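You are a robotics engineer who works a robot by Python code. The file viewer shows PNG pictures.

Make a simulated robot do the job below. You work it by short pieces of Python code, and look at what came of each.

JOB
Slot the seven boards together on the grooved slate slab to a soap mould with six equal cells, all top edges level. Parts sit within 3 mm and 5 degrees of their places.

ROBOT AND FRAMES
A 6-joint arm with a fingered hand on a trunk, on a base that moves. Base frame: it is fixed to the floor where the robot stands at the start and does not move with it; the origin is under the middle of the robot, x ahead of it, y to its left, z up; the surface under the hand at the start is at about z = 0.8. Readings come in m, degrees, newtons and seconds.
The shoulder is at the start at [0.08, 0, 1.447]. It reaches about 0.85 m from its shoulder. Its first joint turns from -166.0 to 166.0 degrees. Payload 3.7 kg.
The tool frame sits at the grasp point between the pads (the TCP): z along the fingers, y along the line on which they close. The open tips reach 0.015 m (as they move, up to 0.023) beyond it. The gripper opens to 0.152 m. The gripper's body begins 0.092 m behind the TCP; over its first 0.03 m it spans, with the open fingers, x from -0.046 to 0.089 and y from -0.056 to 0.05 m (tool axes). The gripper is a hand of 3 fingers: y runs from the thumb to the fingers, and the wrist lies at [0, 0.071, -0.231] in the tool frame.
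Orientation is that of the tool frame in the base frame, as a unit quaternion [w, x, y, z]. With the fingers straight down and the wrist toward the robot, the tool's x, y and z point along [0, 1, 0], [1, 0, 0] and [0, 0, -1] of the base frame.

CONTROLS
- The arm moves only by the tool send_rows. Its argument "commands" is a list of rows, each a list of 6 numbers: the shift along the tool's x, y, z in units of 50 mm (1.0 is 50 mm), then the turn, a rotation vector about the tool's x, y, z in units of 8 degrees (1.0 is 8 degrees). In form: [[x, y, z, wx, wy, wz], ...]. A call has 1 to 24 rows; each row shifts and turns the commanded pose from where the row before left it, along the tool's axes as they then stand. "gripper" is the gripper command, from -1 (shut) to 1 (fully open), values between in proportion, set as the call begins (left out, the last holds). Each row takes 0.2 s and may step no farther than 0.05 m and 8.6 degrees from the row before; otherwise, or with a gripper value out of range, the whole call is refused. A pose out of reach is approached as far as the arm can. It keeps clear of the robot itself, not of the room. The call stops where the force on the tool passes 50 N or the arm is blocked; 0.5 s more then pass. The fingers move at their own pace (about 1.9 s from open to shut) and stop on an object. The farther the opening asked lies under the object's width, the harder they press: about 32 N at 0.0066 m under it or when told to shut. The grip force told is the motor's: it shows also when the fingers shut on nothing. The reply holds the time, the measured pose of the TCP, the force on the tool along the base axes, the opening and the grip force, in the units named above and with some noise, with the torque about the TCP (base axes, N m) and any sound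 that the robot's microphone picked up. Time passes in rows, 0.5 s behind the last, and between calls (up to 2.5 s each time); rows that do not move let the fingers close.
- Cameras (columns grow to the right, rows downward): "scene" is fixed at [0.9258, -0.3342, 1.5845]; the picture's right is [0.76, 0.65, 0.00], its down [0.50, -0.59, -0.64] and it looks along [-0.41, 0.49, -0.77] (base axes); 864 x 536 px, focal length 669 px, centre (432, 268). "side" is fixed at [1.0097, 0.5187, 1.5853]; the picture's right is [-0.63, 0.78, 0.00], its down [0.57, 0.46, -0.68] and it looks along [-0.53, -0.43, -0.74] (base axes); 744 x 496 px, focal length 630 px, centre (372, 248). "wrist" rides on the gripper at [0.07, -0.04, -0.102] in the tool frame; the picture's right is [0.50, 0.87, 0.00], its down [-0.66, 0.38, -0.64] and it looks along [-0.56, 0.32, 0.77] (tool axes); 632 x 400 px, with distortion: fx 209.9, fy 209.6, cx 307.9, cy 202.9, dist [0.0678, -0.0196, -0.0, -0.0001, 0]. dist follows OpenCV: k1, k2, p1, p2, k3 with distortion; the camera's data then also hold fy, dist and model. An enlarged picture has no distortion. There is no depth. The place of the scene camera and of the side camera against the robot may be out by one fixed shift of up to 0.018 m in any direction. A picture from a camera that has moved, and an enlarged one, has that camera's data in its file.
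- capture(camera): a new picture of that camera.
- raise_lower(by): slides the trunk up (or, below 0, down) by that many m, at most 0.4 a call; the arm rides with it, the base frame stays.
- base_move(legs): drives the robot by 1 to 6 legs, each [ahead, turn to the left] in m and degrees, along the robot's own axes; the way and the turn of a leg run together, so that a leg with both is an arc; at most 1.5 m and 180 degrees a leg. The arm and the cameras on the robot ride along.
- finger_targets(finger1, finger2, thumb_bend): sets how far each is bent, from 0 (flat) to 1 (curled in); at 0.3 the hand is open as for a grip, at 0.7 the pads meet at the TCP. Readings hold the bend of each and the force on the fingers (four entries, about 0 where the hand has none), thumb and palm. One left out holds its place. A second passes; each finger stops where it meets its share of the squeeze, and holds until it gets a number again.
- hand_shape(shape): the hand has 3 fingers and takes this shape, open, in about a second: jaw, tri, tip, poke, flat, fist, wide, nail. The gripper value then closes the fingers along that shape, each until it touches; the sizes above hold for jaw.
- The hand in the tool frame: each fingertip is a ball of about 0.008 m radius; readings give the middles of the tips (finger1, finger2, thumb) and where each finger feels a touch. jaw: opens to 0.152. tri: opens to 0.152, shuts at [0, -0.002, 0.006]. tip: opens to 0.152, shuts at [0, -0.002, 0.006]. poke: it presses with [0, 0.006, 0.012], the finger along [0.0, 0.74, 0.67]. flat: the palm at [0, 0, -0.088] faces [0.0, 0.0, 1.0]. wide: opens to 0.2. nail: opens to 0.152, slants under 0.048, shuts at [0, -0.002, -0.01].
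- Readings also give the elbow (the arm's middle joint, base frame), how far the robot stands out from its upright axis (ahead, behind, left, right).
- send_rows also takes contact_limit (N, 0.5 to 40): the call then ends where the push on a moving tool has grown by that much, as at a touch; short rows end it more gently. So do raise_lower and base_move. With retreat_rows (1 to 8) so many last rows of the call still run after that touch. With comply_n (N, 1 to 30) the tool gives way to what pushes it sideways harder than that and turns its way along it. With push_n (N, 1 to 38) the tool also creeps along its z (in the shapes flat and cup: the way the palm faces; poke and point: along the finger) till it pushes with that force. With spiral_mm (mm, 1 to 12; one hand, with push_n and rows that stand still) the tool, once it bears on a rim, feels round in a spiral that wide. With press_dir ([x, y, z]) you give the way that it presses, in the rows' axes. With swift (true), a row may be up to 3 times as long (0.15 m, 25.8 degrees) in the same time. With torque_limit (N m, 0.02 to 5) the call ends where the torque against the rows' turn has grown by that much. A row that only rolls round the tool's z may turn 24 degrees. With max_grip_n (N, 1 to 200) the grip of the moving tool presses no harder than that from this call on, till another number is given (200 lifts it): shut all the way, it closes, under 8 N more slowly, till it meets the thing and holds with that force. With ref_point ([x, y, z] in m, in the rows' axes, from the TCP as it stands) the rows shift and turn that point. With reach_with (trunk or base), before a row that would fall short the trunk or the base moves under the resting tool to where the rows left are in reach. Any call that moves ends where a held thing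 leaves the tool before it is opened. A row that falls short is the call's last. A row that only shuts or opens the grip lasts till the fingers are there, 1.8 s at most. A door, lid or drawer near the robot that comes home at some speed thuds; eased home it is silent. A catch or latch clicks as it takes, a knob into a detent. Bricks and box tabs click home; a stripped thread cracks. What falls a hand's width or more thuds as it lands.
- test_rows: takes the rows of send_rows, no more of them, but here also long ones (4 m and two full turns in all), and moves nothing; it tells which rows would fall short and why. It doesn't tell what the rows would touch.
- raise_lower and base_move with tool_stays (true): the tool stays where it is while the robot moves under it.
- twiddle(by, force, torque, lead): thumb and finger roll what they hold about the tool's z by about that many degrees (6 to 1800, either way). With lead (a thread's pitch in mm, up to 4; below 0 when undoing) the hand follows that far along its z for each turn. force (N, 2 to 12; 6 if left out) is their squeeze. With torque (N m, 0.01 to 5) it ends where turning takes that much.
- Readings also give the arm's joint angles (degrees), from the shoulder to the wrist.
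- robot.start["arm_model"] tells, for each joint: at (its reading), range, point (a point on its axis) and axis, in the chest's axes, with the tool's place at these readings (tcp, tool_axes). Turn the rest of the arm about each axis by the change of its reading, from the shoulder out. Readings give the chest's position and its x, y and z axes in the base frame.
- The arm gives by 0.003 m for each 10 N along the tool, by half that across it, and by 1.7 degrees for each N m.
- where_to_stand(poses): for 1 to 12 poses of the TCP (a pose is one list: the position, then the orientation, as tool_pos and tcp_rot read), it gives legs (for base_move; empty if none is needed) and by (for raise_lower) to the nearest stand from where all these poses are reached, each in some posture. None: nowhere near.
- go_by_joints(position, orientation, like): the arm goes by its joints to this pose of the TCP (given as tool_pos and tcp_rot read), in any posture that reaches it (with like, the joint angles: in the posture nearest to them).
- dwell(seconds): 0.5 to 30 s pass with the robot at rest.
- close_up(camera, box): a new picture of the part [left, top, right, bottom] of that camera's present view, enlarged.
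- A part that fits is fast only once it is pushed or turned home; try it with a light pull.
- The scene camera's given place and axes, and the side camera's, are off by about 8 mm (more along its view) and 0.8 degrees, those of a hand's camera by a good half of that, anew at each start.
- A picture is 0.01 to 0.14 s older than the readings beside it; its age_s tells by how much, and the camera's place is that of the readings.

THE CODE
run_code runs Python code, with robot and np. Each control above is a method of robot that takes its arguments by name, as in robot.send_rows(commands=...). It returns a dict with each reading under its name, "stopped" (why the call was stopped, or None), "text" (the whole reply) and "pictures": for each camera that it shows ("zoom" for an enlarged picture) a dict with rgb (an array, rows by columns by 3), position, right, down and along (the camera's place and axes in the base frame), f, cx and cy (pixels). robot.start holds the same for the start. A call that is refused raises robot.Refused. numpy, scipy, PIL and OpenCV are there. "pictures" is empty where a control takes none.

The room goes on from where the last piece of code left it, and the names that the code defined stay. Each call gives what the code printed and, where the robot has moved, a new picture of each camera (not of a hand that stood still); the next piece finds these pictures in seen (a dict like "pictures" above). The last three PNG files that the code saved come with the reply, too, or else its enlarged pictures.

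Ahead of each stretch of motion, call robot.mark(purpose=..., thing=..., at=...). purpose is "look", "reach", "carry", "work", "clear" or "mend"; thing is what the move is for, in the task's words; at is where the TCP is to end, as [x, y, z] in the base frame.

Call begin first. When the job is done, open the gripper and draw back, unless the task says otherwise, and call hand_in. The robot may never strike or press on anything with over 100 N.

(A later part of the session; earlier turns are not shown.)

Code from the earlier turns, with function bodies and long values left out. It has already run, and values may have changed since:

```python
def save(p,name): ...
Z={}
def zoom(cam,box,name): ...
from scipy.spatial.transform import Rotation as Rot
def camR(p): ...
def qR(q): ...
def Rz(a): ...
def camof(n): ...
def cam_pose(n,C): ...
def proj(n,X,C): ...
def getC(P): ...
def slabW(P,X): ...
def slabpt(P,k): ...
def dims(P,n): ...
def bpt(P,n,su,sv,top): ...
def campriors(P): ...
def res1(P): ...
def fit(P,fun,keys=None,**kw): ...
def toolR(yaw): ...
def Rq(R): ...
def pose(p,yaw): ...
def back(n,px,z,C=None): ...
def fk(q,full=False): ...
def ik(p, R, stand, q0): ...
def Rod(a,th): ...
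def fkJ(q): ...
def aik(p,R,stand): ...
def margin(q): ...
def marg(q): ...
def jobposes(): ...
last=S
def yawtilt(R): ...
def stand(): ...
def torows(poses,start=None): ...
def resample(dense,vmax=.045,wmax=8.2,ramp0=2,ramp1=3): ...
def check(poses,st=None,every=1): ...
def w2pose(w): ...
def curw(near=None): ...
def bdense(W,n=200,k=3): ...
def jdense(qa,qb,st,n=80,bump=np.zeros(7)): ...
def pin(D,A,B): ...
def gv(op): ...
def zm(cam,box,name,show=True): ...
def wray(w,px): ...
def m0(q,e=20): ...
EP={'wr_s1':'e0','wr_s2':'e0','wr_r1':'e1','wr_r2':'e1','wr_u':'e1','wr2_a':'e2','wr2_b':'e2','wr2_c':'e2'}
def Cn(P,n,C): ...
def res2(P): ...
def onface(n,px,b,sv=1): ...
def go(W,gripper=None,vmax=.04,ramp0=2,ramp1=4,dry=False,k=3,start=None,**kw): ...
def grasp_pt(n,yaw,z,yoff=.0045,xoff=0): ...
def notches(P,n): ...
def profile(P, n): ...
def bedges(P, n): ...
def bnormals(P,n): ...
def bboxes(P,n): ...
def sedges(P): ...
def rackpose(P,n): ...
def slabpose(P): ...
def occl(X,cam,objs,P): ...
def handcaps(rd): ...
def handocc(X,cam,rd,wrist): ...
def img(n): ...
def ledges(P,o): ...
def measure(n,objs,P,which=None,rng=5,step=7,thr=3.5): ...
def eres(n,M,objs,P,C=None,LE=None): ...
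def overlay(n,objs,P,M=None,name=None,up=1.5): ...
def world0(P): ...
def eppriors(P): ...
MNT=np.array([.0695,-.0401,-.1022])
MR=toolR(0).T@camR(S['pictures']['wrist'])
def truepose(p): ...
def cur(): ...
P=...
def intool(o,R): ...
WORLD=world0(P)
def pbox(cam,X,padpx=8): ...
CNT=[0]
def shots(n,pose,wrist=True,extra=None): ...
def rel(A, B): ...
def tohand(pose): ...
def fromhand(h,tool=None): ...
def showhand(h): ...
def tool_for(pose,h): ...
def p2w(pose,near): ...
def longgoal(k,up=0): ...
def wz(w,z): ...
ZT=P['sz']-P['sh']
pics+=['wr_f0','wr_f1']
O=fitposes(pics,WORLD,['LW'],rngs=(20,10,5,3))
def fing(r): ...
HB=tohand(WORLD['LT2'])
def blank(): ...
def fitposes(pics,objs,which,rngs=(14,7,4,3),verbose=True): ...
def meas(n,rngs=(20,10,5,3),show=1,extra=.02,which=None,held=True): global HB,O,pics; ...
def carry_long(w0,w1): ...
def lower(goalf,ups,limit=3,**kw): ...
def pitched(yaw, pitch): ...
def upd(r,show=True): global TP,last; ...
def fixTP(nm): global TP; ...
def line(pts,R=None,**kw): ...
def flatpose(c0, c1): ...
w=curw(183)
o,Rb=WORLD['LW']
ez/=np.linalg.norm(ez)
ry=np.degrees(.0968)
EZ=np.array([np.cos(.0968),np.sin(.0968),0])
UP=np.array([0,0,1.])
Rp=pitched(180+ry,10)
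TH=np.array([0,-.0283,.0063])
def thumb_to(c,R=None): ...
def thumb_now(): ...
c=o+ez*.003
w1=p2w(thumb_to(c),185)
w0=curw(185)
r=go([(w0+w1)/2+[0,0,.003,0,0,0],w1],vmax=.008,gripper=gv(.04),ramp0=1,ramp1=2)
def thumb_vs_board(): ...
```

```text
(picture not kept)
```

```python
def wrows(ds):  # world shifts in mm -> rows, no turn
    R=cur()[1]; return [[float(v) for v in R.T@np.array(d,float)/50]+[0,0,0] for d in ds]
r=upd(robot.send_rows(commands=wrows([EZ*1.3-UP*2,-UP*2,-UP*1.2,-UP*.8,-UP*.6,-UP*.6,-UP*.6,-UP*.5]),contact_limit=2.5)); fing(r)
meas('LW',show=0,held=False,extra=0,rngs=(12,7,4,3)); thumb_vs_board(); print(thumb_now())
```

```text
t 60.8 stop None pos [0.716  0.2684 0.8238] yaw/tilt [-174.49   -9.87   -0.02] F [0.3, 0.4, 1.8] open 0.0403 gf 0.0 q [-50.2, 23.6, 0.0, 55.2, -22.0, -56.3, -132.9] chest 1.448
  bend [0.6, 0.6, 0.59] ff [0.1, 0.0, 0.0, 0.0, 1.9, 0.0] tips [[24.7, 13.3, 5.3], [-23.8, 14.0, 6.9], [0.4, -28.0, 6.7]] touch [None, None, [-0.0003, -0.0275, 0.0141]]
  fit rms 0.45 sd [0.05 0.04 0.13 0.06 0.15 0.03] wrist off [ 0.01  1.7   0.29  0.02 -0.   -0.08] [('sc', 279, 0.42), ('sc', 27, 0.66), ('sd', 23, 0.23), ('sd', 230, 0.27), ('wr', 130, 0.24), ('wr', 147, 0.23)]
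in hand mm [ -0.09 -26.76  17.25] deg [-81.02  -3.1    2.55]
thumb centre vs board: along -0.3, over top face 7.3, beyond edge 2.9 | board angle -0.9 yaw 1.82 pitch 0.02
[0.7416 0.2714 0.8129]
at 61 s; pictures: scene, wrist, side, none.png
```

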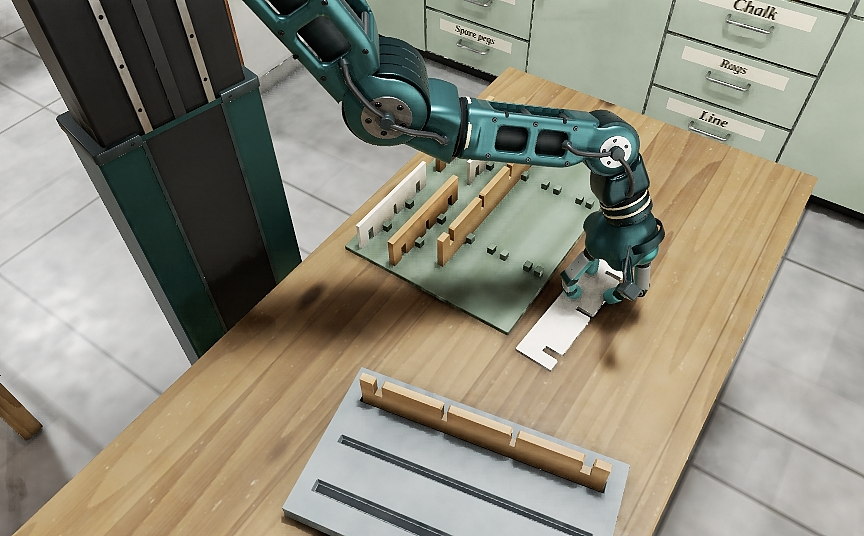

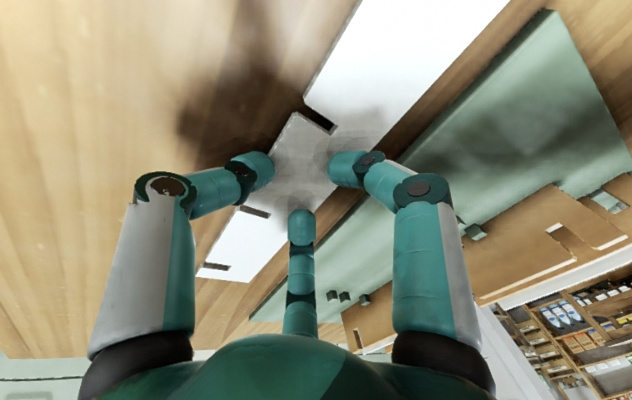

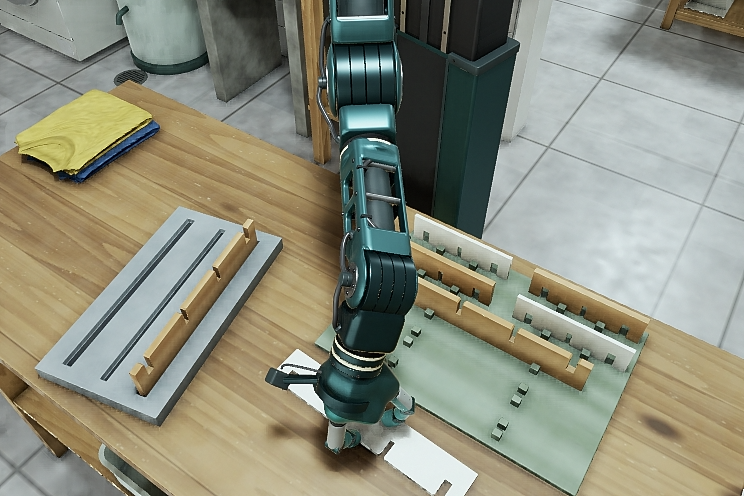

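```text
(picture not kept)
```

```python
robot.mark(purpose='mend',thing='fallen long thin board',at=[.683,.265,.824])
r=upd(robot.send_rows(commands=wrows([-EZ*d for d in(1.5,2,3,4,4,4,4,3,2.5,2,1.5,1,1,1)]),contact_limit=4)); fing(r)
o,Rb=WORLD['LW']; t=thumb_now(); 
ezn=EZ; exn=np.array([-EZ[1],EZ[0],0]); on=np.array([t[0],t[1],ZT+.0029]); WORLD['LW']=(on,np.c_[exn,UP,ezn])
meas('LW',show=2,held=False,extra=0,rngs=(25,12,7,4,3)); thumb_vs_board(); print(thumb_now(),WORLD['LW'][0])
```

```text
t 62.7 stop stopped in row 7: the force on the tool changed by as much as was asked; the commanded pose now lies on the row's line, as far along as the tool got pos [0.7035 0.2672 0.8221] yaw/tilt [-174.34   -9.59   -0.02] F [-0.5, -0.3, -0.3] open 0.0399 gf 0.1 q [-51.4, 21.1, 0.0, 58.9, -22.4, -57.7, -132.1] chest 1.4468
  bend [0.6, 0.6, 0.6] ff [0.0, 0.0, 0.1, 0.1, 0.2, 0.0] tips [[24.7, 13.3, 5.3], [-23.8, 14.0, 6.9], [0.1, -28.5, 6.2]] touch None
  fit rms 0.78 sd [0.06 0.05 0.13 0.07 0.2  0.04] wrist off [ 2.15 -0.31  4.01 -0.72 -0.68  0.03] [('sc', 232, 0.66), ('sc', 40, 0.65), ('sd', 36, 0.32), ('sd', 235, 0.41), ('wr', 99, 0.45), ('wr', 179, 0.67)]
in hand mm [  0.7  -23.62  14.38] deg [-81.01  -2.19   1.9 ]
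thumb centre vs board: along 0.9, over top face 4.4, beyond edge 6.1 | board angle -0.6 yaw 2.99 pitch -0.02
[0.7286 0.2711 0.81  ] [0.7225 0.2699 0.8027]
at 63 s; pictures: scene, wrist, side, ov_sd_28_0.png, ov_wr_28_0.png
```

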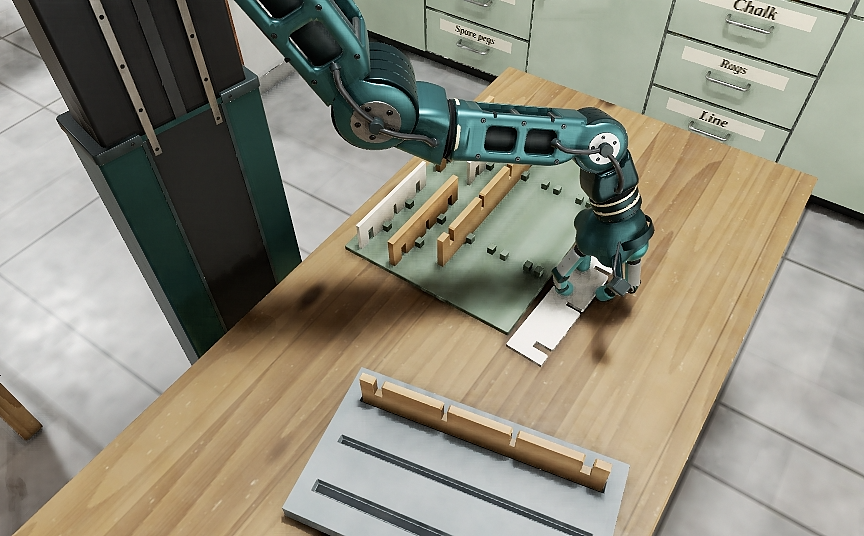

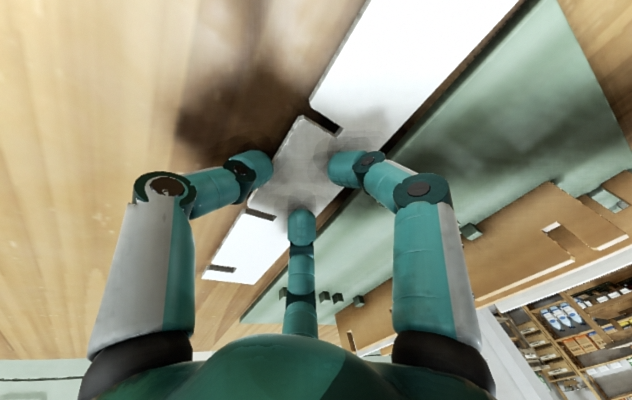

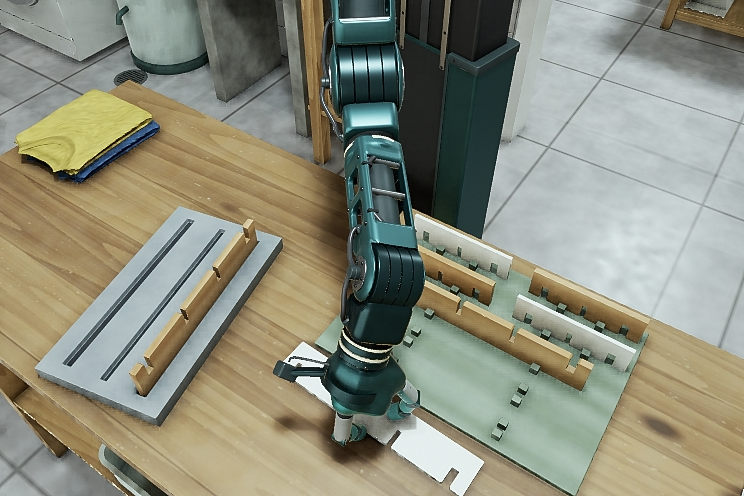

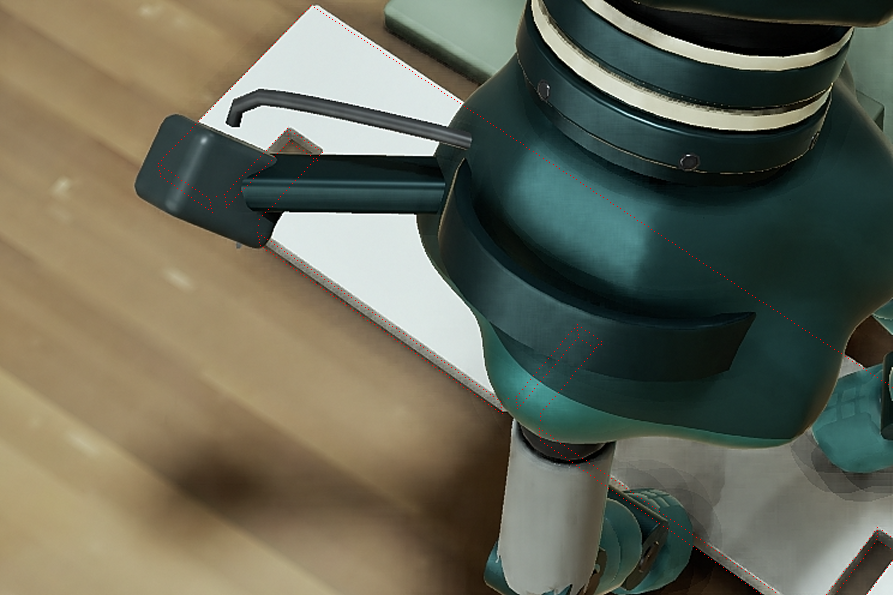

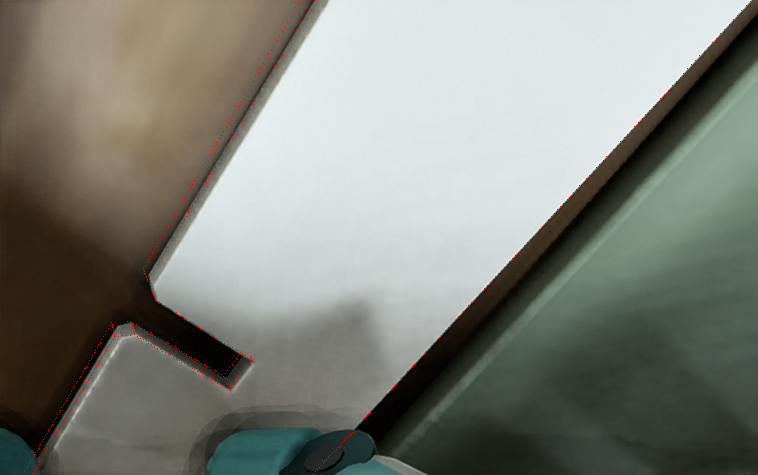

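```python
def score(pics,O,n):
    s=0
    for nm in pics:
        M=measure(nm,O,P,which=[n],rng=2,step=9)
        if n in M: e=eres(nm,M,O,P); s+=np.sum(np.exp(-e**2/.5)*np.minimum(M[n][4],30)/30)
    return s
def multi(n,starts,rngs=(8,5,3),show=1,extra=0):
    global HB,O,pics
    pics=shots(n,starts[len(starts)//2],extra=extra); best=None
    for st_ in starts:
        W=dict(WORLD); W[n]=st_; O=fitposes(pics,W,[n],rngs=rngs,verbose=False); sc=score(pics,O,n)
        if best is None or sc>best[0]: best=(sc,O)
    O=fitposes(pics,best[1],[n],rngs=(4,3)); WORLD.update(O); fixTP(pics[-1]); HB=tohand(O[n]); print('  score',round(best[0]))
    for nm in ([pics[-2]]+[p for p in pics if p[:2]=='sd'][-1:]+[pics[0]])[:show]: overlay(nm,O,P,up=1.2)
    if not show: blank()
def flatat(o,yawdeg,ang=0):
    a=np.radians(yawdeg); e=np.array([np.cos(a),np.sin(a),0]); x=np.array([-e[1],e[0],0]); z=e*np.cos(np.radians(ang))+UP*np.sin(np.radians(ang)); return np.array(o,float),np.c_[x,np.cross(z,x),z]
o=WORLD['LW'][0].copy(); o[2]=ZT+.0029
multi('LW',[flatat(o+EZ*d,3) for d in(-.004,-.002,0,.002)]); thumb_vs_board(); print(thumb_now(),WORLD['LW'][0])
```

```text
fit rms 0.58 sd [0.05 0.04 0.13 0.06 0.17 0.03] wrist off [ 0.03  0.99 -0.11  0.04  0.02 -0.61] [('sc', 282, 0.29), ('sc', 32, 0.45), ('sd', 30, 0.18), ('sd', 231, 0.3), ('wr', 55, 0.72), ('wr', 149, 0.7)]
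  score 581
thumb centre vs board: along -0.4, over top face 6.1, beyond edge 7.9 | board angle -1.0 yaw 2.72 pitch 0.02
[0.7303 0.2698 0.8116] [0.7222 0.2698 0.8027]
at 63 s; pictures: ov_wr_29_0.png
```

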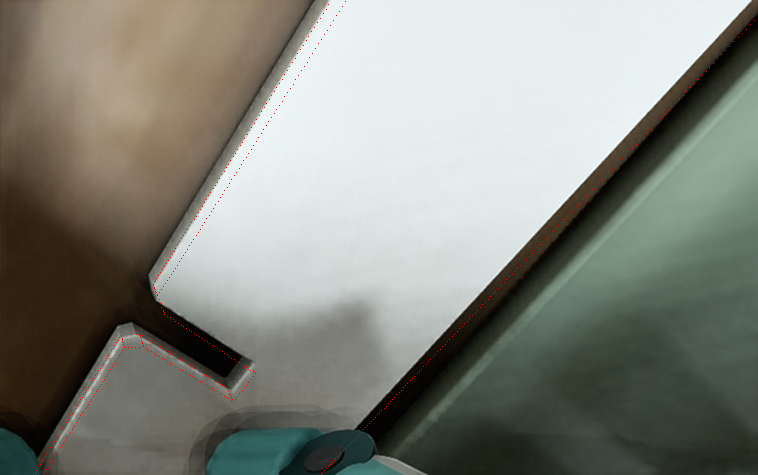

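```python
r=upd(robot.send_rows(commands=wrows([UP*1.4-EZ*1.5]+[-EZ*d for d in(2,2,2,2,2,2,1.5,1.5,1,1,1)]),contact_limit=7)); fing(r)
t=thumb_now(); o=np.array([t[0],t[1],ZT+.0029])
multi('LW',[flatat(o+EZ*d,5.3) for d in(-.006,-.004,-.002,0)],rngs=(12,7,4,3),show=2); thumb_vs_board(); print(thumb_now(),WORLD['LW'][0])
```

```text
t 65.4 stop None pos [0.6854 0.2649 0.8248] yaw/tilt [-174.37   -9.81    0.25] F [-0.2, 0.5, 2.1] open 0.0403 gf 0.1 q [-53.0, 18.4, 0.0, 63.8, -22.5, -60.7, -131.6] chest 1.4475
  bend [0.6, 0.6, 0.59] ff [0.0, 0.0, 0.0, 0.0, 2.3, 0.0] tips [[24.7, 13.3, 5.3], [-23.8, 14.0, 6.9], [0.1, -28.1, 5.7]] touch [None, None, [-0.0011, -0.0305, 0.0131]]
  fit rms 0.62 sd [0.07 0.06 0.17 0.1  0.16 0.05] wrist off [ 0.59  0.35 -0.28 -0.11 -0.09 -0.59] [('sc', 274, 0.25), ('sc', 17, 0.28), ('sd', 58, 0.28), ('sd', 238, 0.37), ('wr', 85, 0.69), ('wr', 139, 0.73)]
  score 590
thumb centre vs board: along -2.4, over top face 8.9, beyond edge 1.3 | board angle -0.9 yaw 4.85 pitch -0.01
[0.712  0.2671 0.8146] [0.7104 0.2693 0.8028]
at 65 s; pictures: scene, wrist, side, ov_wr_30_0.png, ov_sd_30_1.png
```

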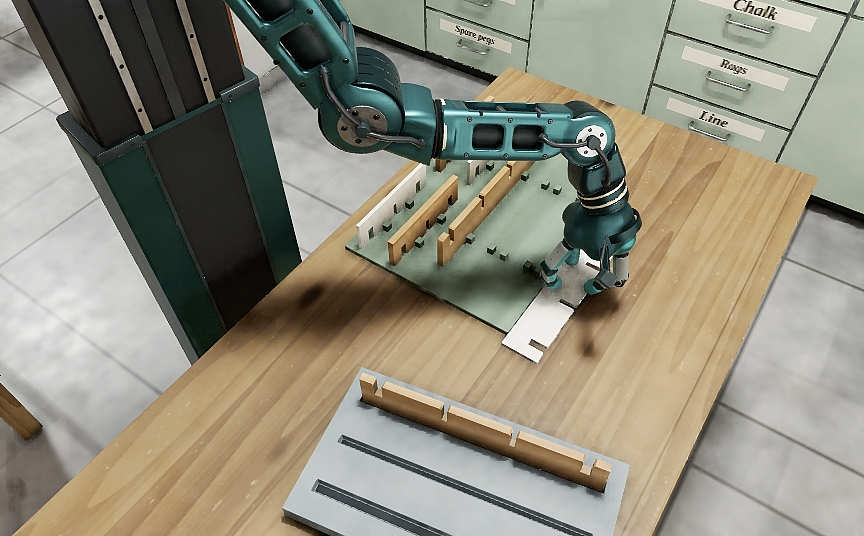

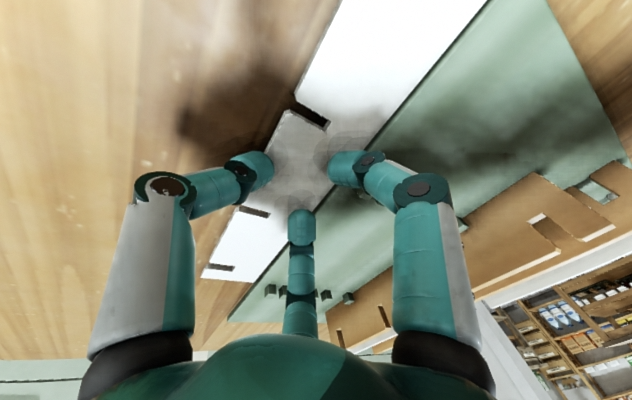

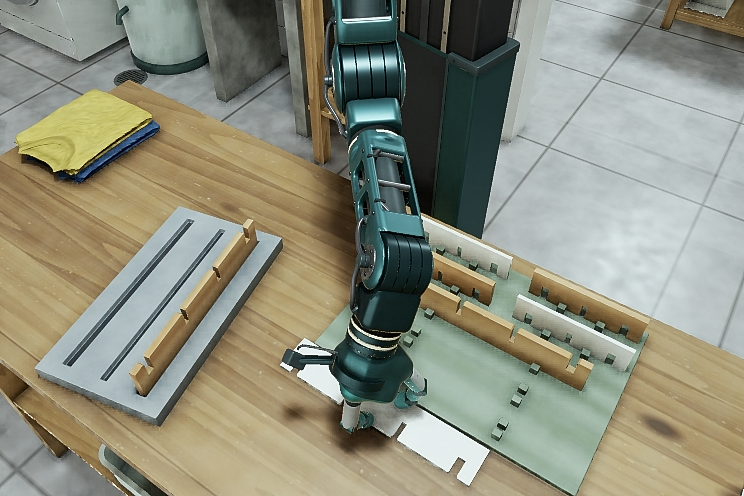

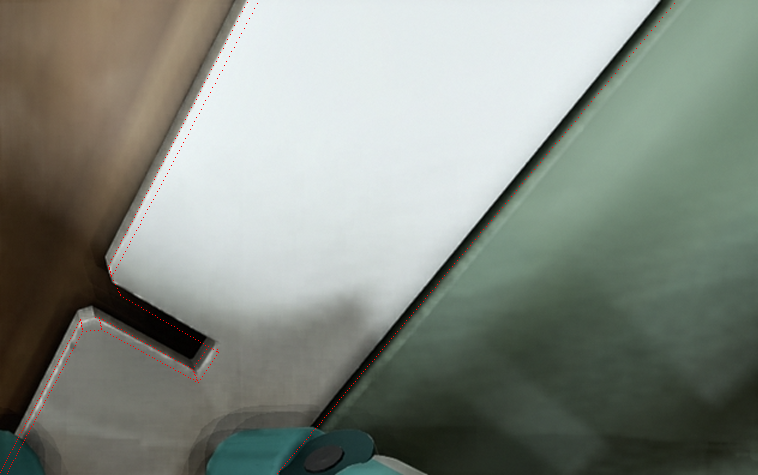

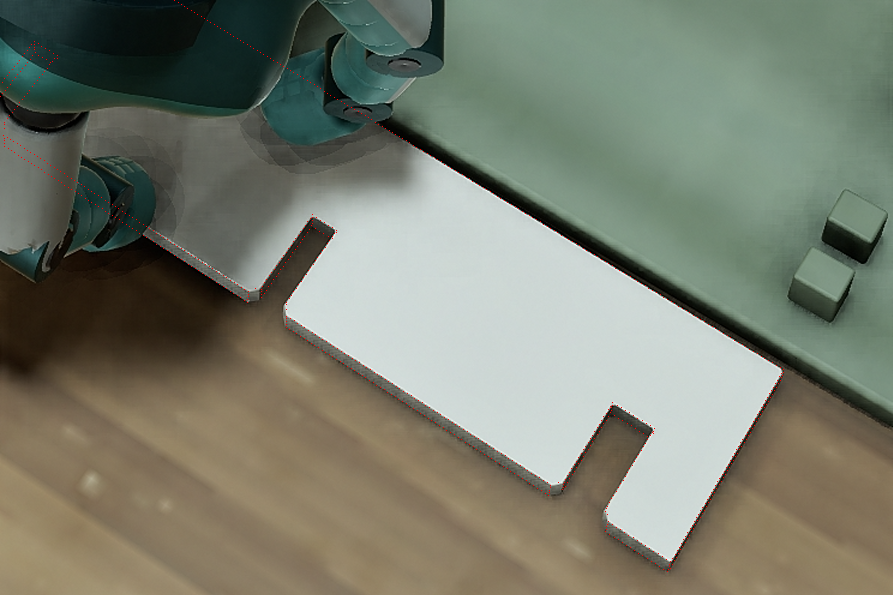

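```python
r=upd(robot.send_rows(commands=wrows([-EZ*d for d in(1,1,1,1,1)]+[[0,0,0]]*3))); fing(r)
def fixedfit(n,starts,rngs=(10,6,4,3),show=0):
    global O,pics
    pics=shots(n,starts[len(starts)//2],wrist=False); best=None
    for st_ in starts:
        W=dict(WORLD); W[n]=st_; O=fitposes(pics,W,[n],rngs=rngs,verbose=False); sc=score(pics,O,n)
        if best is None or sc>best[0]: best=(sc,O)
    O=best[1]; WORLD.update(O); print('  score',round(best[0]))
    for nm in [pics[-1],pics[0]][:show]: overlay(nm,O,P,up=1.2)
    if not show: blank()
o=WORLD['LW'][0].copy(); fixedfit('LW',[flatat(o+EZ*d,5.5) for d in(-.003,-.002,-.001)]); thumb_vs_board(); print(thumb_now(),WORLD['LW'][0])
```

```text
t 67.4 stop None pos [0.682  0.2644 0.8252] yaw/tilt [-174.32   -9.49    0.14] F [4.04, 0.75, 3.75] open 0.0411 gf 0.1 q [-53.5, 17.5, 0.0, 65.2, -22.9, -61.1, -131.0] chest 1.4475
  bend [0.6, 0.6, 0.59] ff [0.1, 0.1, 0.1, 0.1, 6.7, 0.0] tips [[24.7, 13.3, 5.3], [-23.8, 14.0, 6.9], [-0.4, -29.7, 5.9]] touch [None, None, [0.0, -0.0314, 0.0153]]
  score 383
thumb centre vs board: along -1.9, over top face 8.6, beyond edge 1.1 | board angle -0.6 yaw 5.54 pitch 0.01
[0.7101 0.2676 0.8144] [0.7087 0.2694 0.803 ]
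at 67 s; pictures: scene, wrist, side, none.png
```

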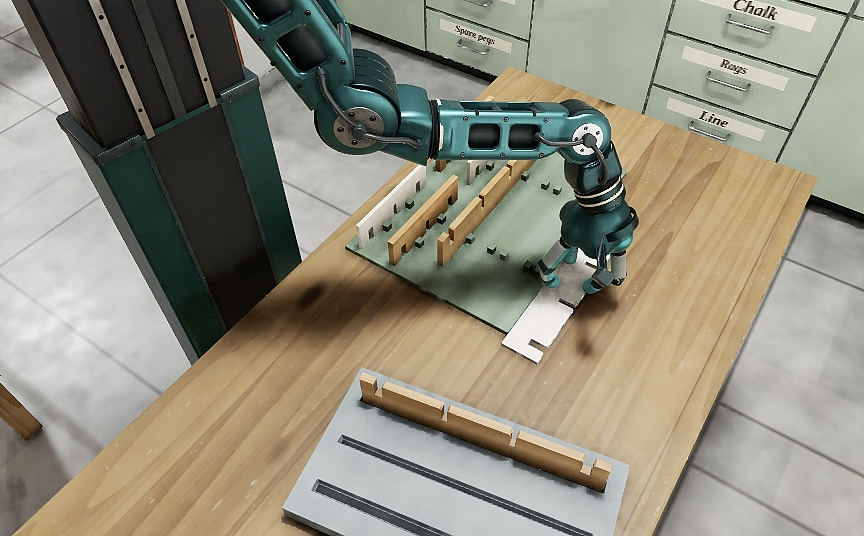

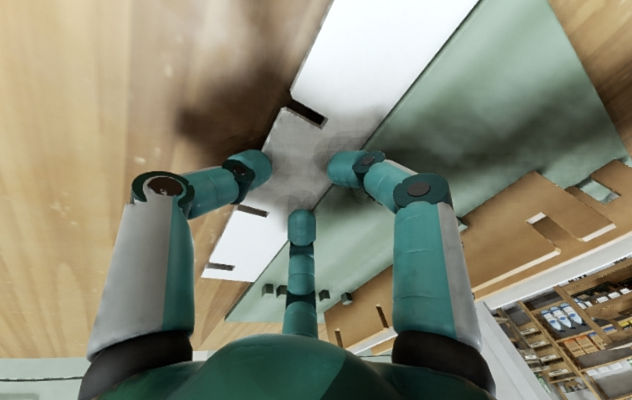

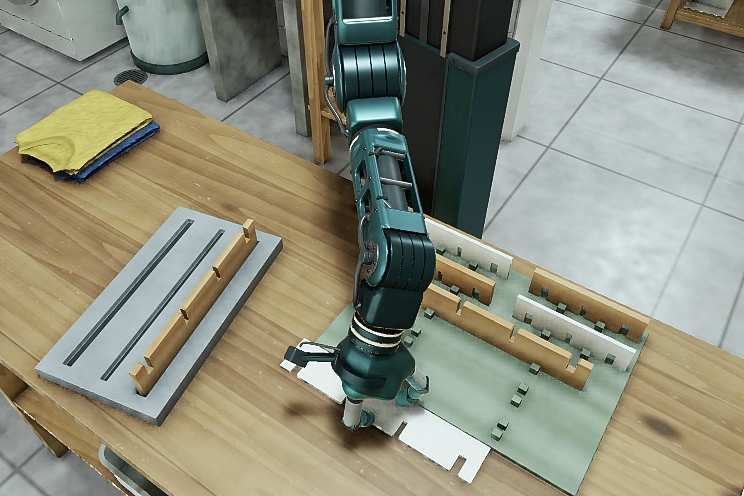

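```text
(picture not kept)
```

```python
Hm,tm,dm=55.2,5.7,1.7
def Npt(a): a=np.radians(a); return np.array([Hm*np.cos(a)+dm*np.sin(a),(tm-dm)*np.cos(a)+Hm*np.sin(a)])
def Cpt(a,dl): return Npt(a)-dl*np.array([np.cos(np.radians(a)),np.sin(np.radians(a))])
CC=Npt(0)+[-3.3,-1.5]
WALL=WORLD['LW'][0]-EZ*P['Hl']; WALL[2]=ZT
def boardat(a):
    ar=np.radians(a); s=Hm*np.cos(ar)+tm/2*np.sin(ar); h=tm/2*np.cos(ar)+Hm*np.sin(ar); return flatat(WALL+EZ*s/1e3+UP*h/1e3,ry,a)
def arc(angs,dl,still=3,**kw):
    global CC
    ds=[]
    for a,d_ in zip(angs,np.broadcast_to(dl,len(angs))):
        c=Cpt(a,d_); d=c-CC; CC=c; ds.append(EZ*d[0]+UP*d[1])
    r=upd(robot.send_rows(commands=wrows(ds+[[0,0,0]]*still),**kw)); fing(r); return r
robot.mark(purpose='mend',thing='fallen long thin board',at=[.630,.259,.876])
r=arc([0,1.5,3.5,6,9,12,16,20,23,25],4.3)
fixedfit('LW',[boardat(a) for a in(0,20,23,26,29)],show=1); thumb_vs_board()
```

```text
t 70.2 stop None pos [0.675  0.2664 0.8474] yaw/tilt [-174.48  -10.05   -0.06] F [0.47, -0.52, -0.11] open 0.0407 gf 0.1 q [-53.9, 16.2, 0.0, 72.1, -21.3, -66.6, -133.1] chest 1.4475
  bend [0.6, 0.6, 0.59] ff [0.0, 0.0, 0.0, 0.1, 0.1, 0.0] tips [[24.7, 13.3, 5.3], [-23.8, 14.0, 6.9], [0.1, -26.4, 5.0]] touch None
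  score 193
thumb centre vs board: along 0.4, over top face 31.9, beyond edge -7.2 | board angle 0.5 yaw 5.22 pitch -0.03
at 70 s; pictures: scene, wrist, side, ov_sd_32_1.png
```

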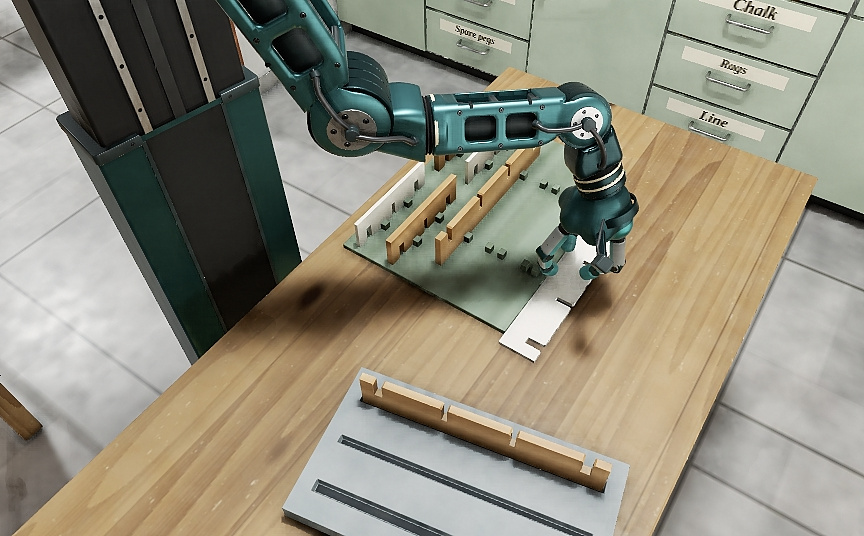

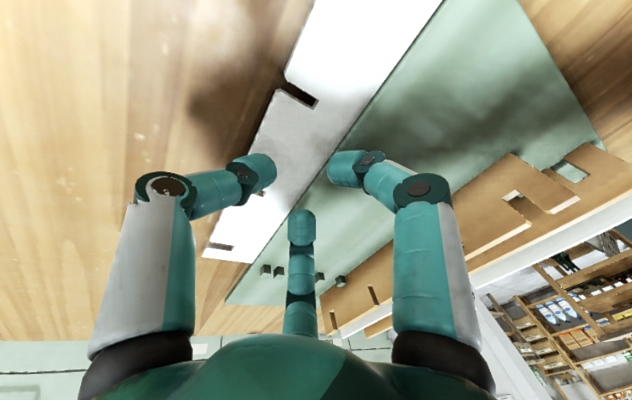

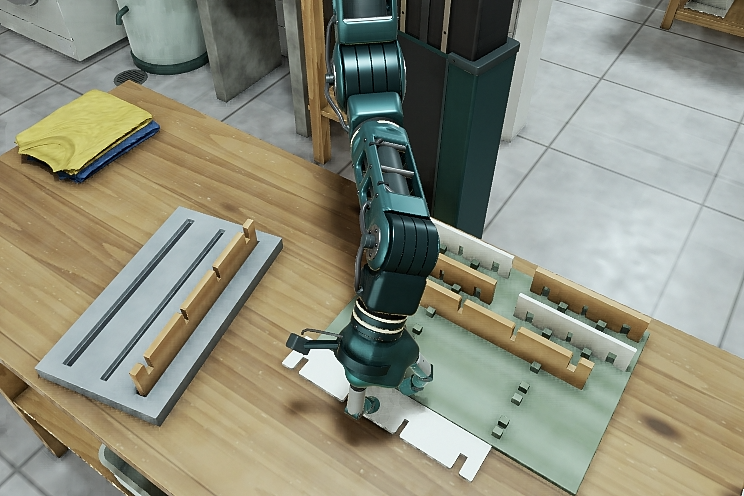

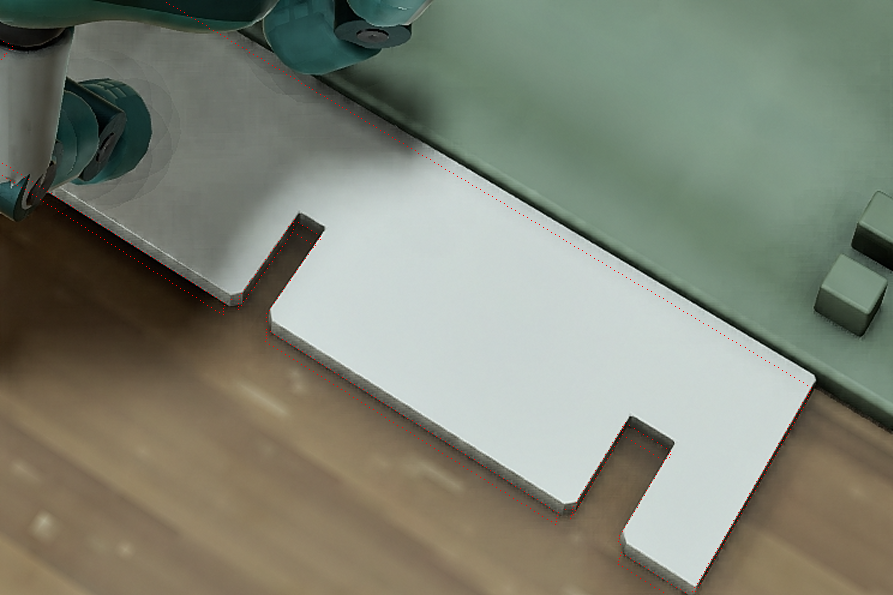

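```python
robot.mark(purpose='mend',thing='fallen long thin board',at=list(map(float,cur()[0])))
r=upd(robot.hand_shape(shape='nail')); fing(r)
w=curw(185)
r=go([w+[.022,.002,0,0,0,0]],vmax=.004,gripper=gv(.036),max_grip_n=200,ramp0=1,ramp1=1); fing(r)
# rack: all standing boards shifted together
def refit_rack(ns,guess):
    global pics
    CNT[0]+=1; tag=CNT[0]; pics=[]
    for cam,pre,bx in(('scene','sc',[335,150,515,262]),('scene','sc',[420,85,620,209]),('side','sd',[375,205,555,325]),('side','sd',[490,260,670,380])):
        nm='%s_r%d_%d'%(pre,tag,len(pics)); zm(cam,bx,nm,False); pics.append(nm)
    W=dict(WORLD)
    for n in ns: W[n]=(W[n][0]+np.array(guess),W[n][1])
    O=fitposes(pics,W,ns,rngs=(10,6,4,3)); WORLD.update(O)
    for n in ns: print(n,np.round(WORLD[n][0],4),rel(WORLD[n],rackpose(P,n)))
refit_rack(['LT1','ST1','ST2','SW1','SW2'],[-.003,0,0])
o=WORLD['LW'][0].copy(); o[2]=ZT+.0029; fixedfit('LW',[flatat(o+EZ*d,5.3) for d in(-.005,-.003,-.001)]); thumb_vs_board(); print(WORLD['LW'][0])
zm('wrist',[200,110,410,243],'wr_tip'); zm('scene',[540,215,684,305],'sc_tip')
```

```text
t 71.1 stop None pos [0.6758 0.2657 0.8469] yaw/tilt [-174.46  -10.05   -0.06] F [-0.5, 1.3, -0.5] open 0.1419 gf 0.2 q [-53.8, 16.2, 0.0, 72.1, -21.3, -66.6, -133.1] chest 1.4475
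  bend [0.31, 0.31, 0.33] ff [0.0, 0.1, 0.0, 0.0, 0.0, 0.0] tips [[71.1, 40.6, 6.8], [-72.3, 41.6, 6.7], [0.0, -82.1, 7.1]] touch None
t 73.1 stop None pos [0.6962 0.2662 0.8454] yaw/tilt [-174.5   -10.11   -0.05] F [0.5, -0.7, -0.7] open 0.0502 gf 0.5 q [-51.7, 19.1, 0.0, 67.5, -20.8, -64.3, -134.6] chest 1.4475
  bend [0.63, 0.64, 0.44] ff [0.0, 0.1, 0.0, 0.0, 0.0, 0.0] tips [[26.1, 15.0, -8.6], [-24.0, 14.0, -10.5], [-0.1, -33.3, -5.7]] touch None
  fit rms 0.26 sd [0.08 0.05 0.12 0.07 0.06 0.04] wrist off [0. 0. 0. 0. 0. 0.] [('sc', 1087, 0.19), ('sc', 368, 0.03), ('sd', 615, 0.24), ('sd', 792, 0.24)]
LT1 [0.5    0.3151 0.8644] (array([ 0.18,  3.18, -0.03]), array([-0.03,  0.01, -0.26]))
ST1 [0.4502 0.2054 0.8585] (array([0.55, 3.63, 0.02]), array([ 0.01,  0.  , -0.2 ]))
ST2 [0.3712 0.4083 0.8584] (array([ 0.84,  2.82, -0.1 ]), array([-0.04,  0.03, -0.41]))
SW1 [0.3903 0.1999 0.8584] (array([ 0.82,  3.9 , -0.1 ]), array([-0.1 , -0.01, -0.21]))
SW2 [0.4308 0.4136 0.8586] (array([0.34, 2.7 , 0.03]), array([-0.04, -0.1 , -0.47]))
  score 491
thumb centre vs board: along -1.4, over top face 39.6, beyond edge 24.1 | board angle -0.7 yaw 5.19 pitch 0.09
[0.7051 0.2688 0.8029]
at 74 s; pictures: scene, wrist, side, none.png, wr_tip.png, sc_tip.png
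```

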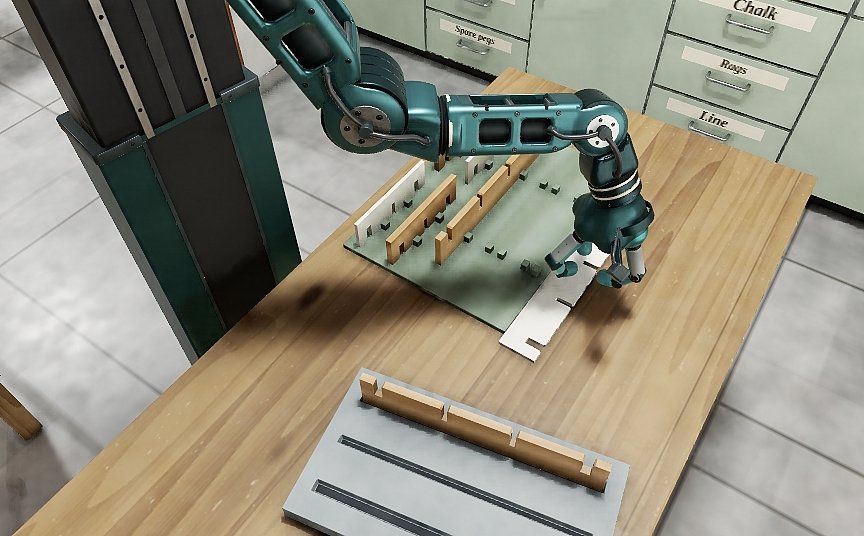

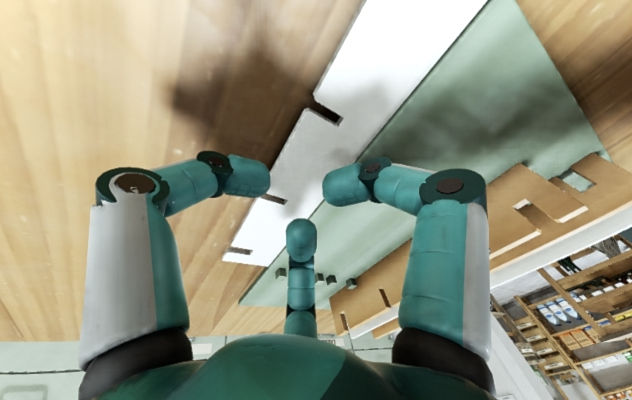

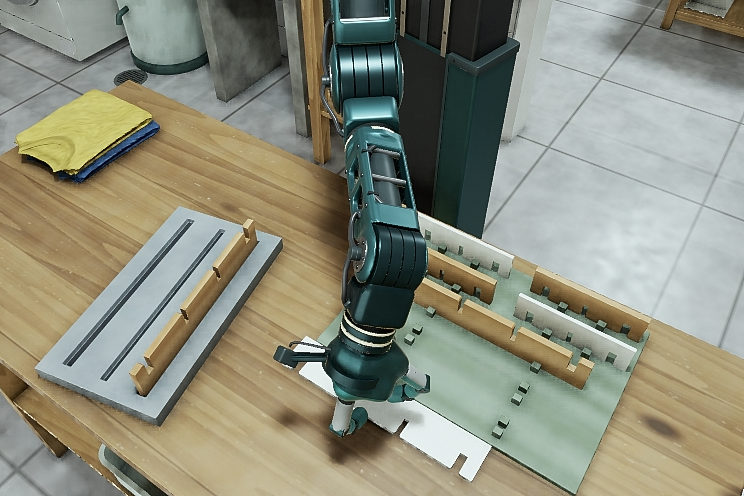

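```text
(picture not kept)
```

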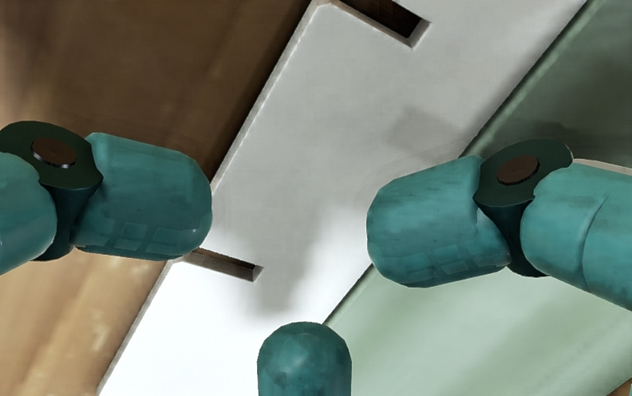

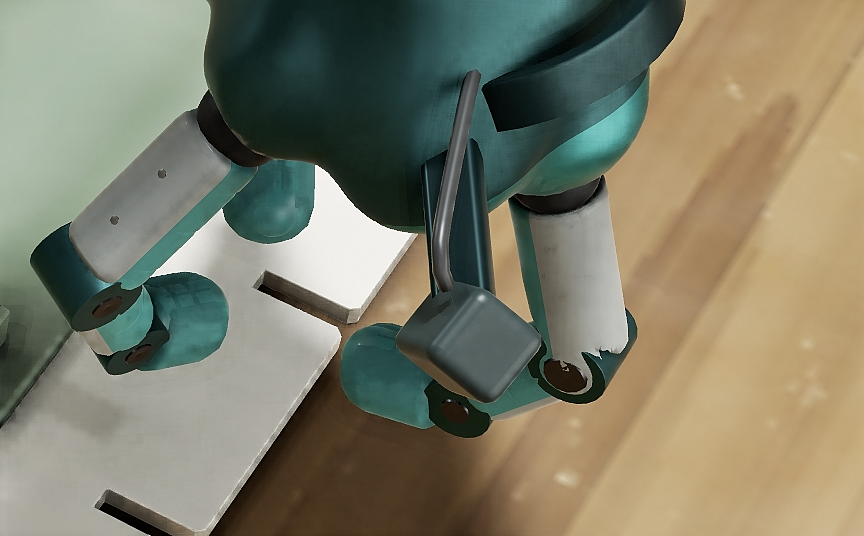

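```python
r=upd(robot.dwell(seconds=.6)); fing(r)
zm('wrist',[150,120,320,228],'wr_tip'); zm('scene',[540,215,684,305],'sc_tip'); zm('side',[300,365,424,448],'sd_tip')
def ray(n,px):
    p=Z[n]; t,R=cam_pose(n,getC(P)); d=R@np.array([(px[0]+.5-p['cx'])/p['f'],(px[1]+.5-p['cy'])/p['f'],1]); return t,d/np.linalg.norm(d)
def onplane_tool(n,px,x):
    t,d=ray(n,px); T,R=cur(); t=R.T@(t-T); d=R.T@d; k=(x-t[0])/d[0]; return np.round((t+k*d)*1e3,1)
```

```text
t 74.1 stop None pos [0.6963 0.2663 0.8453] yaw/tilt [-174.5   -10.11   -0.05] F [-0.26, -0.1, -0.06] open 0.0358 gf 0.1 q [-51.7, 19.1, 0.0, 67.5, -20.8, -64.2, -134.6] chest 1.4475
  bend [0.66, 0.66, 0.52] ff [0.0, 0.1, 0.0, 0.0, 0.0, 0.0] tips [[22.9, 12.7, -9.9], [-23.4, 12.4, -10.1], [0.0, -25.3, -9.9]] touch None
at 74 s; pictures: scene, wrist, side, wr_tip.png, sc_tip.png, sd_tip.png
```

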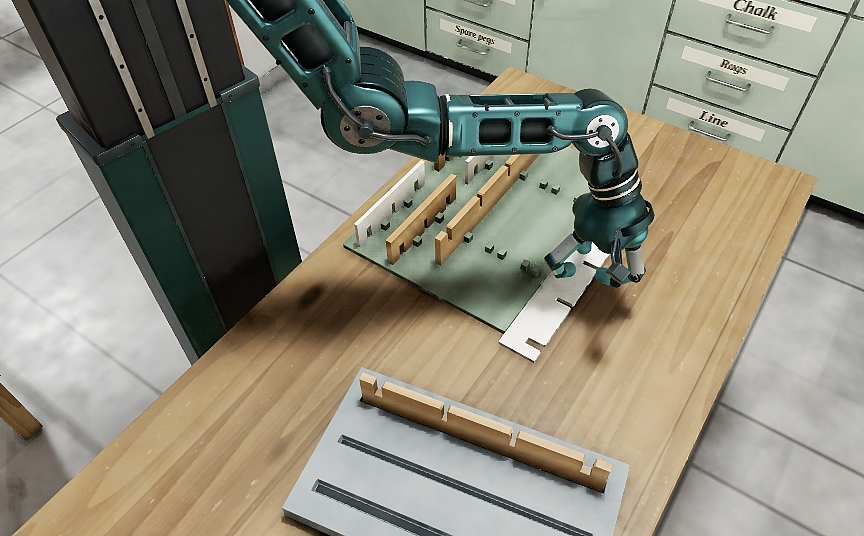

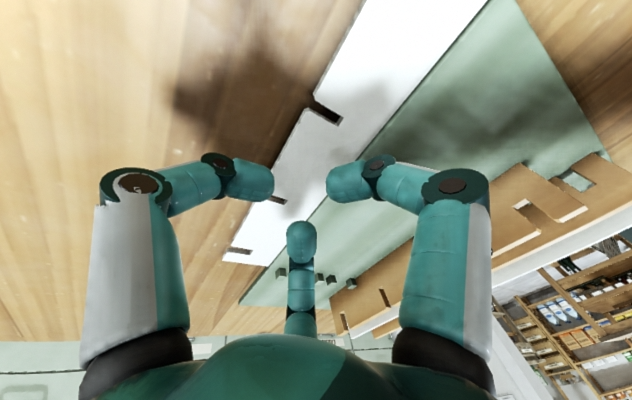

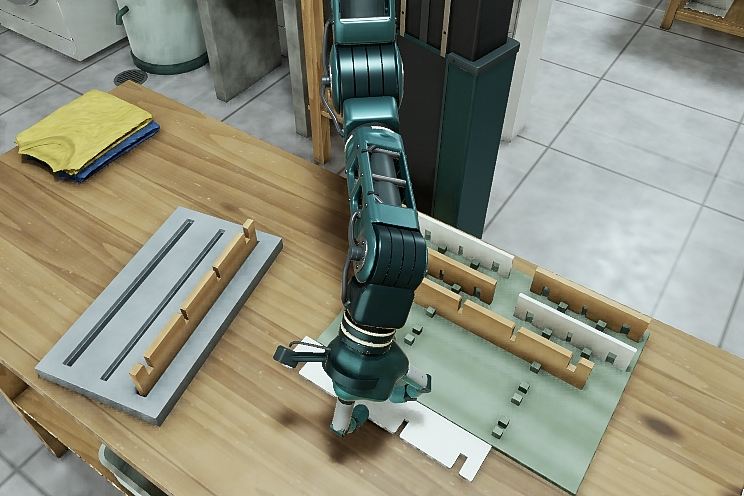

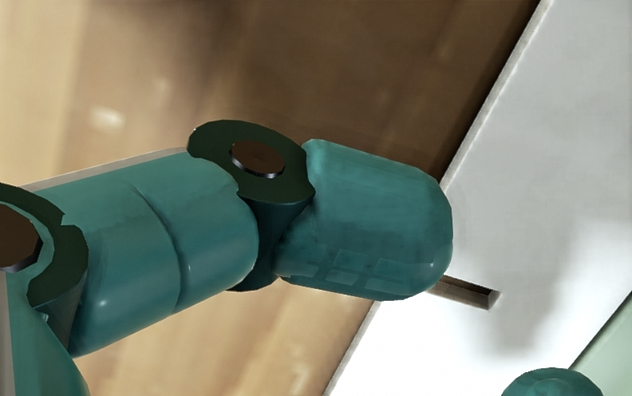

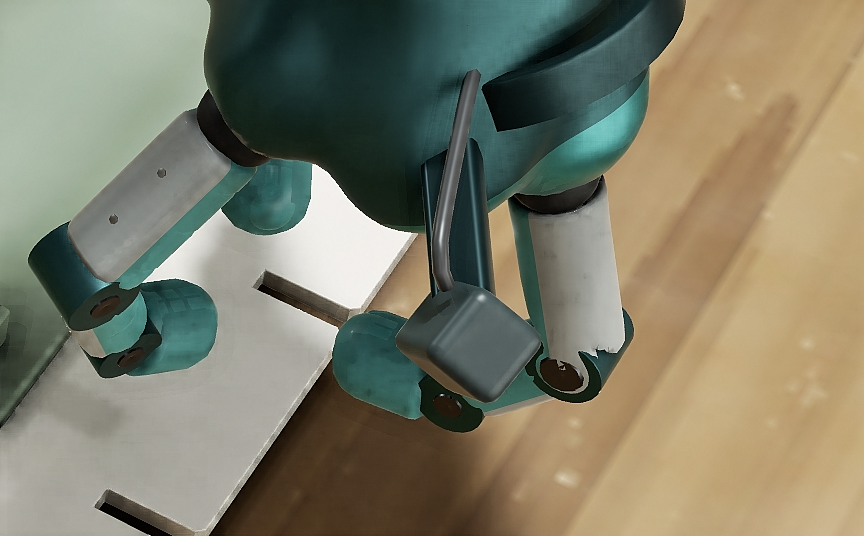

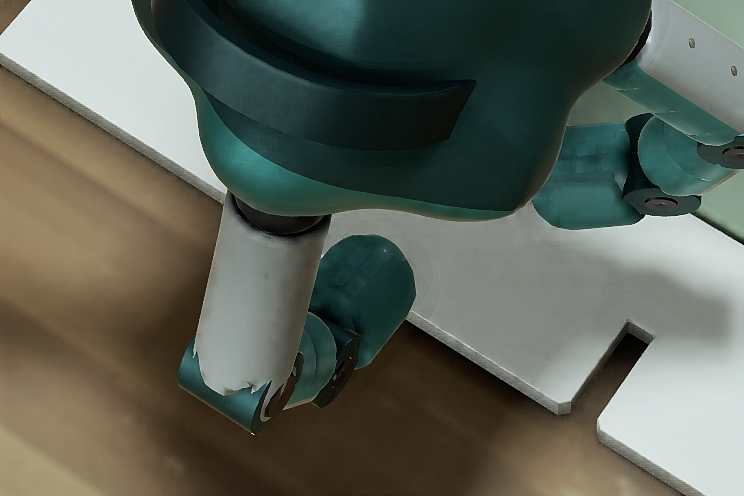

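```python
def tri(obs):
    A=np.zeros((3,3));b=np.zeros(3)
    for n,px in obs:
        t,d=ray(n,px); M=np.eye(3)-np.outer(d,d); A+=M; b+=M@t
    X=np.linalg.solve(A,b); T,R=cur(); return np.round(R.T@(X-T)*1e3,1)
EP['wr_tip']='none'
print('distal joint',tri([('wr_tip',(258,158)),('sc_tip',(447,407))]))
for x in(.009,.010,.011): print(x,onplane_tool('wr_tip',(258,158),x),onplane_tool('sc_tip',(447,407),x),onplane_tool('sc_tip',(562,376),x+.002))
# jaw shape at opening 0.055 (picture wr3_a): distal joint cap
def onplane_cam(n,px,x):
    p=Z[n]; c=getC(P)['wrist']; t=MNT+MR@c[:3]; R=MR@Rot.from_rotvec(c[3:]).as_matrix(); d=R@np.array([(px[0]+.5-p['cx'])/p['f'],(px[1]+.5-p['cy'])/p['f'],1]); k=(x-t[0])/d[0]; return np.round((t+k*d)*1e3,1)
print('jaw r=36',onplane_cam('wr3_a',(105,145),.010),'nail',onplane_cam('wr_tip',(258,158),.010))
print('jaw closed on thick board',onplane_cam('wr_7_1',(270/1.5*0+213,112),.010))
```

```text
distal joint [ 14.2 -46.5 -22.5]
0.009 [  9.  -47.  -14.3] [  9.  -46.9 -17.1] [ 11.  -64.  -49.1]
0.01 [ 10.  -46.8 -15.7] [ 10.  -46.9 -18.3] [ 12.  -63.9 -50.2]
0.011 [ 11.  -46.6 -17.1] [ 11.  -46.9 -19.5] [ 13.  -63.9 -51.4]
jaw r=36 [ 10.  -43.9 -15.5] nail [ 10.  -47.6 -16.1]
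jaw closed on thick board [ 10.  -25.9 -14. ]
at 74 s; pictures: none, as the robot has not moved
```

```python
o,Rb=WORLD['LW']; ry=5.25; EZ=np.array([np.cos(np.radians(ry)),np.sin(np.radians(ry)),0])
TH=np.array([0,-.0257,-.010]); Rp=pitched(180+ry,10)
c=o+EZ*.0125; c[2]=ZT+.015
w1=p2w(thumb_to(c),185); w0=curw(185); print(w0,w1)
robot.mark(purpose='mend',thing='fallen long thin board',at=list(map(float,w1[:3]-[0,0,.006])))
r=go([w1],vmax=.012,ramp0=1,ramp1=1)
t=thumb_now(); d=(c-t)*1e3; print(t,d)
r=upd(robot.send_rows(commands=wrows([-UP*d for d in(2,1.5,1,1,.8,.8,.8,.8,.8)]),contact_limit=2)); fing(r)
fixedfit('LW',[WORLD['LW']]); thumb_vs_board(); print(thumb_now())
```

```text
[  0.6963   0.2663   0.8453 185.4987 -10.1103  -0.0514] [  0.6906   0.2674   0.8096 185.25   -10.       0.    ]
t 75.6 stop None pos [0.6912 0.2658 0.8112] yaw/tilt [-174.32  -10.07    0.04] F [-0.2, -0.2, -0.8] open 0.0361 gf 0.0 q [-52.3, 20.4, 0.0, 57.4, -22.9, -56.4, -130.3] chest 1.4475
[0.7178 0.2685 0.8165] [-0.1782  1.4155 -1.4993]
t 78.0 stop stopped in row 9: the force on the tool changed by as much as was asked; the commanded pose now lies on the row's line, as far along as the tool got pos [0.6908 0.2677 0.8045] yaw/tilt [-174.46  -10.02   -0.06] F [0.9, 0.0, 1.2] open 0.0366 gf 0.0 q [-52.5, 21.2, 0.0, 54.5, -23.5, -54.4, -129.1] chest 1.4474
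  bend [0.66, 0.65, 0.53] ff [0.1, 0.2, 0.0, 0.0, 0.4, 0.1] tips [[22.9, 12.7, -9.9], [-23.4, 12.4, -10.1], [0.0, -25.8, -9.9]] touch [None, None, [0.0006, -0.0283, -0.0011]]
  score 383
thumb centre vs board: along 0.4, over top face 4.2, beyond edge 12.8 | board angle -0.7 yaw 5.22 pitch 0.03
[0.7178 0.2703 0.8098]
at 78 s; pictures: scene, wrist, side, none.png
```

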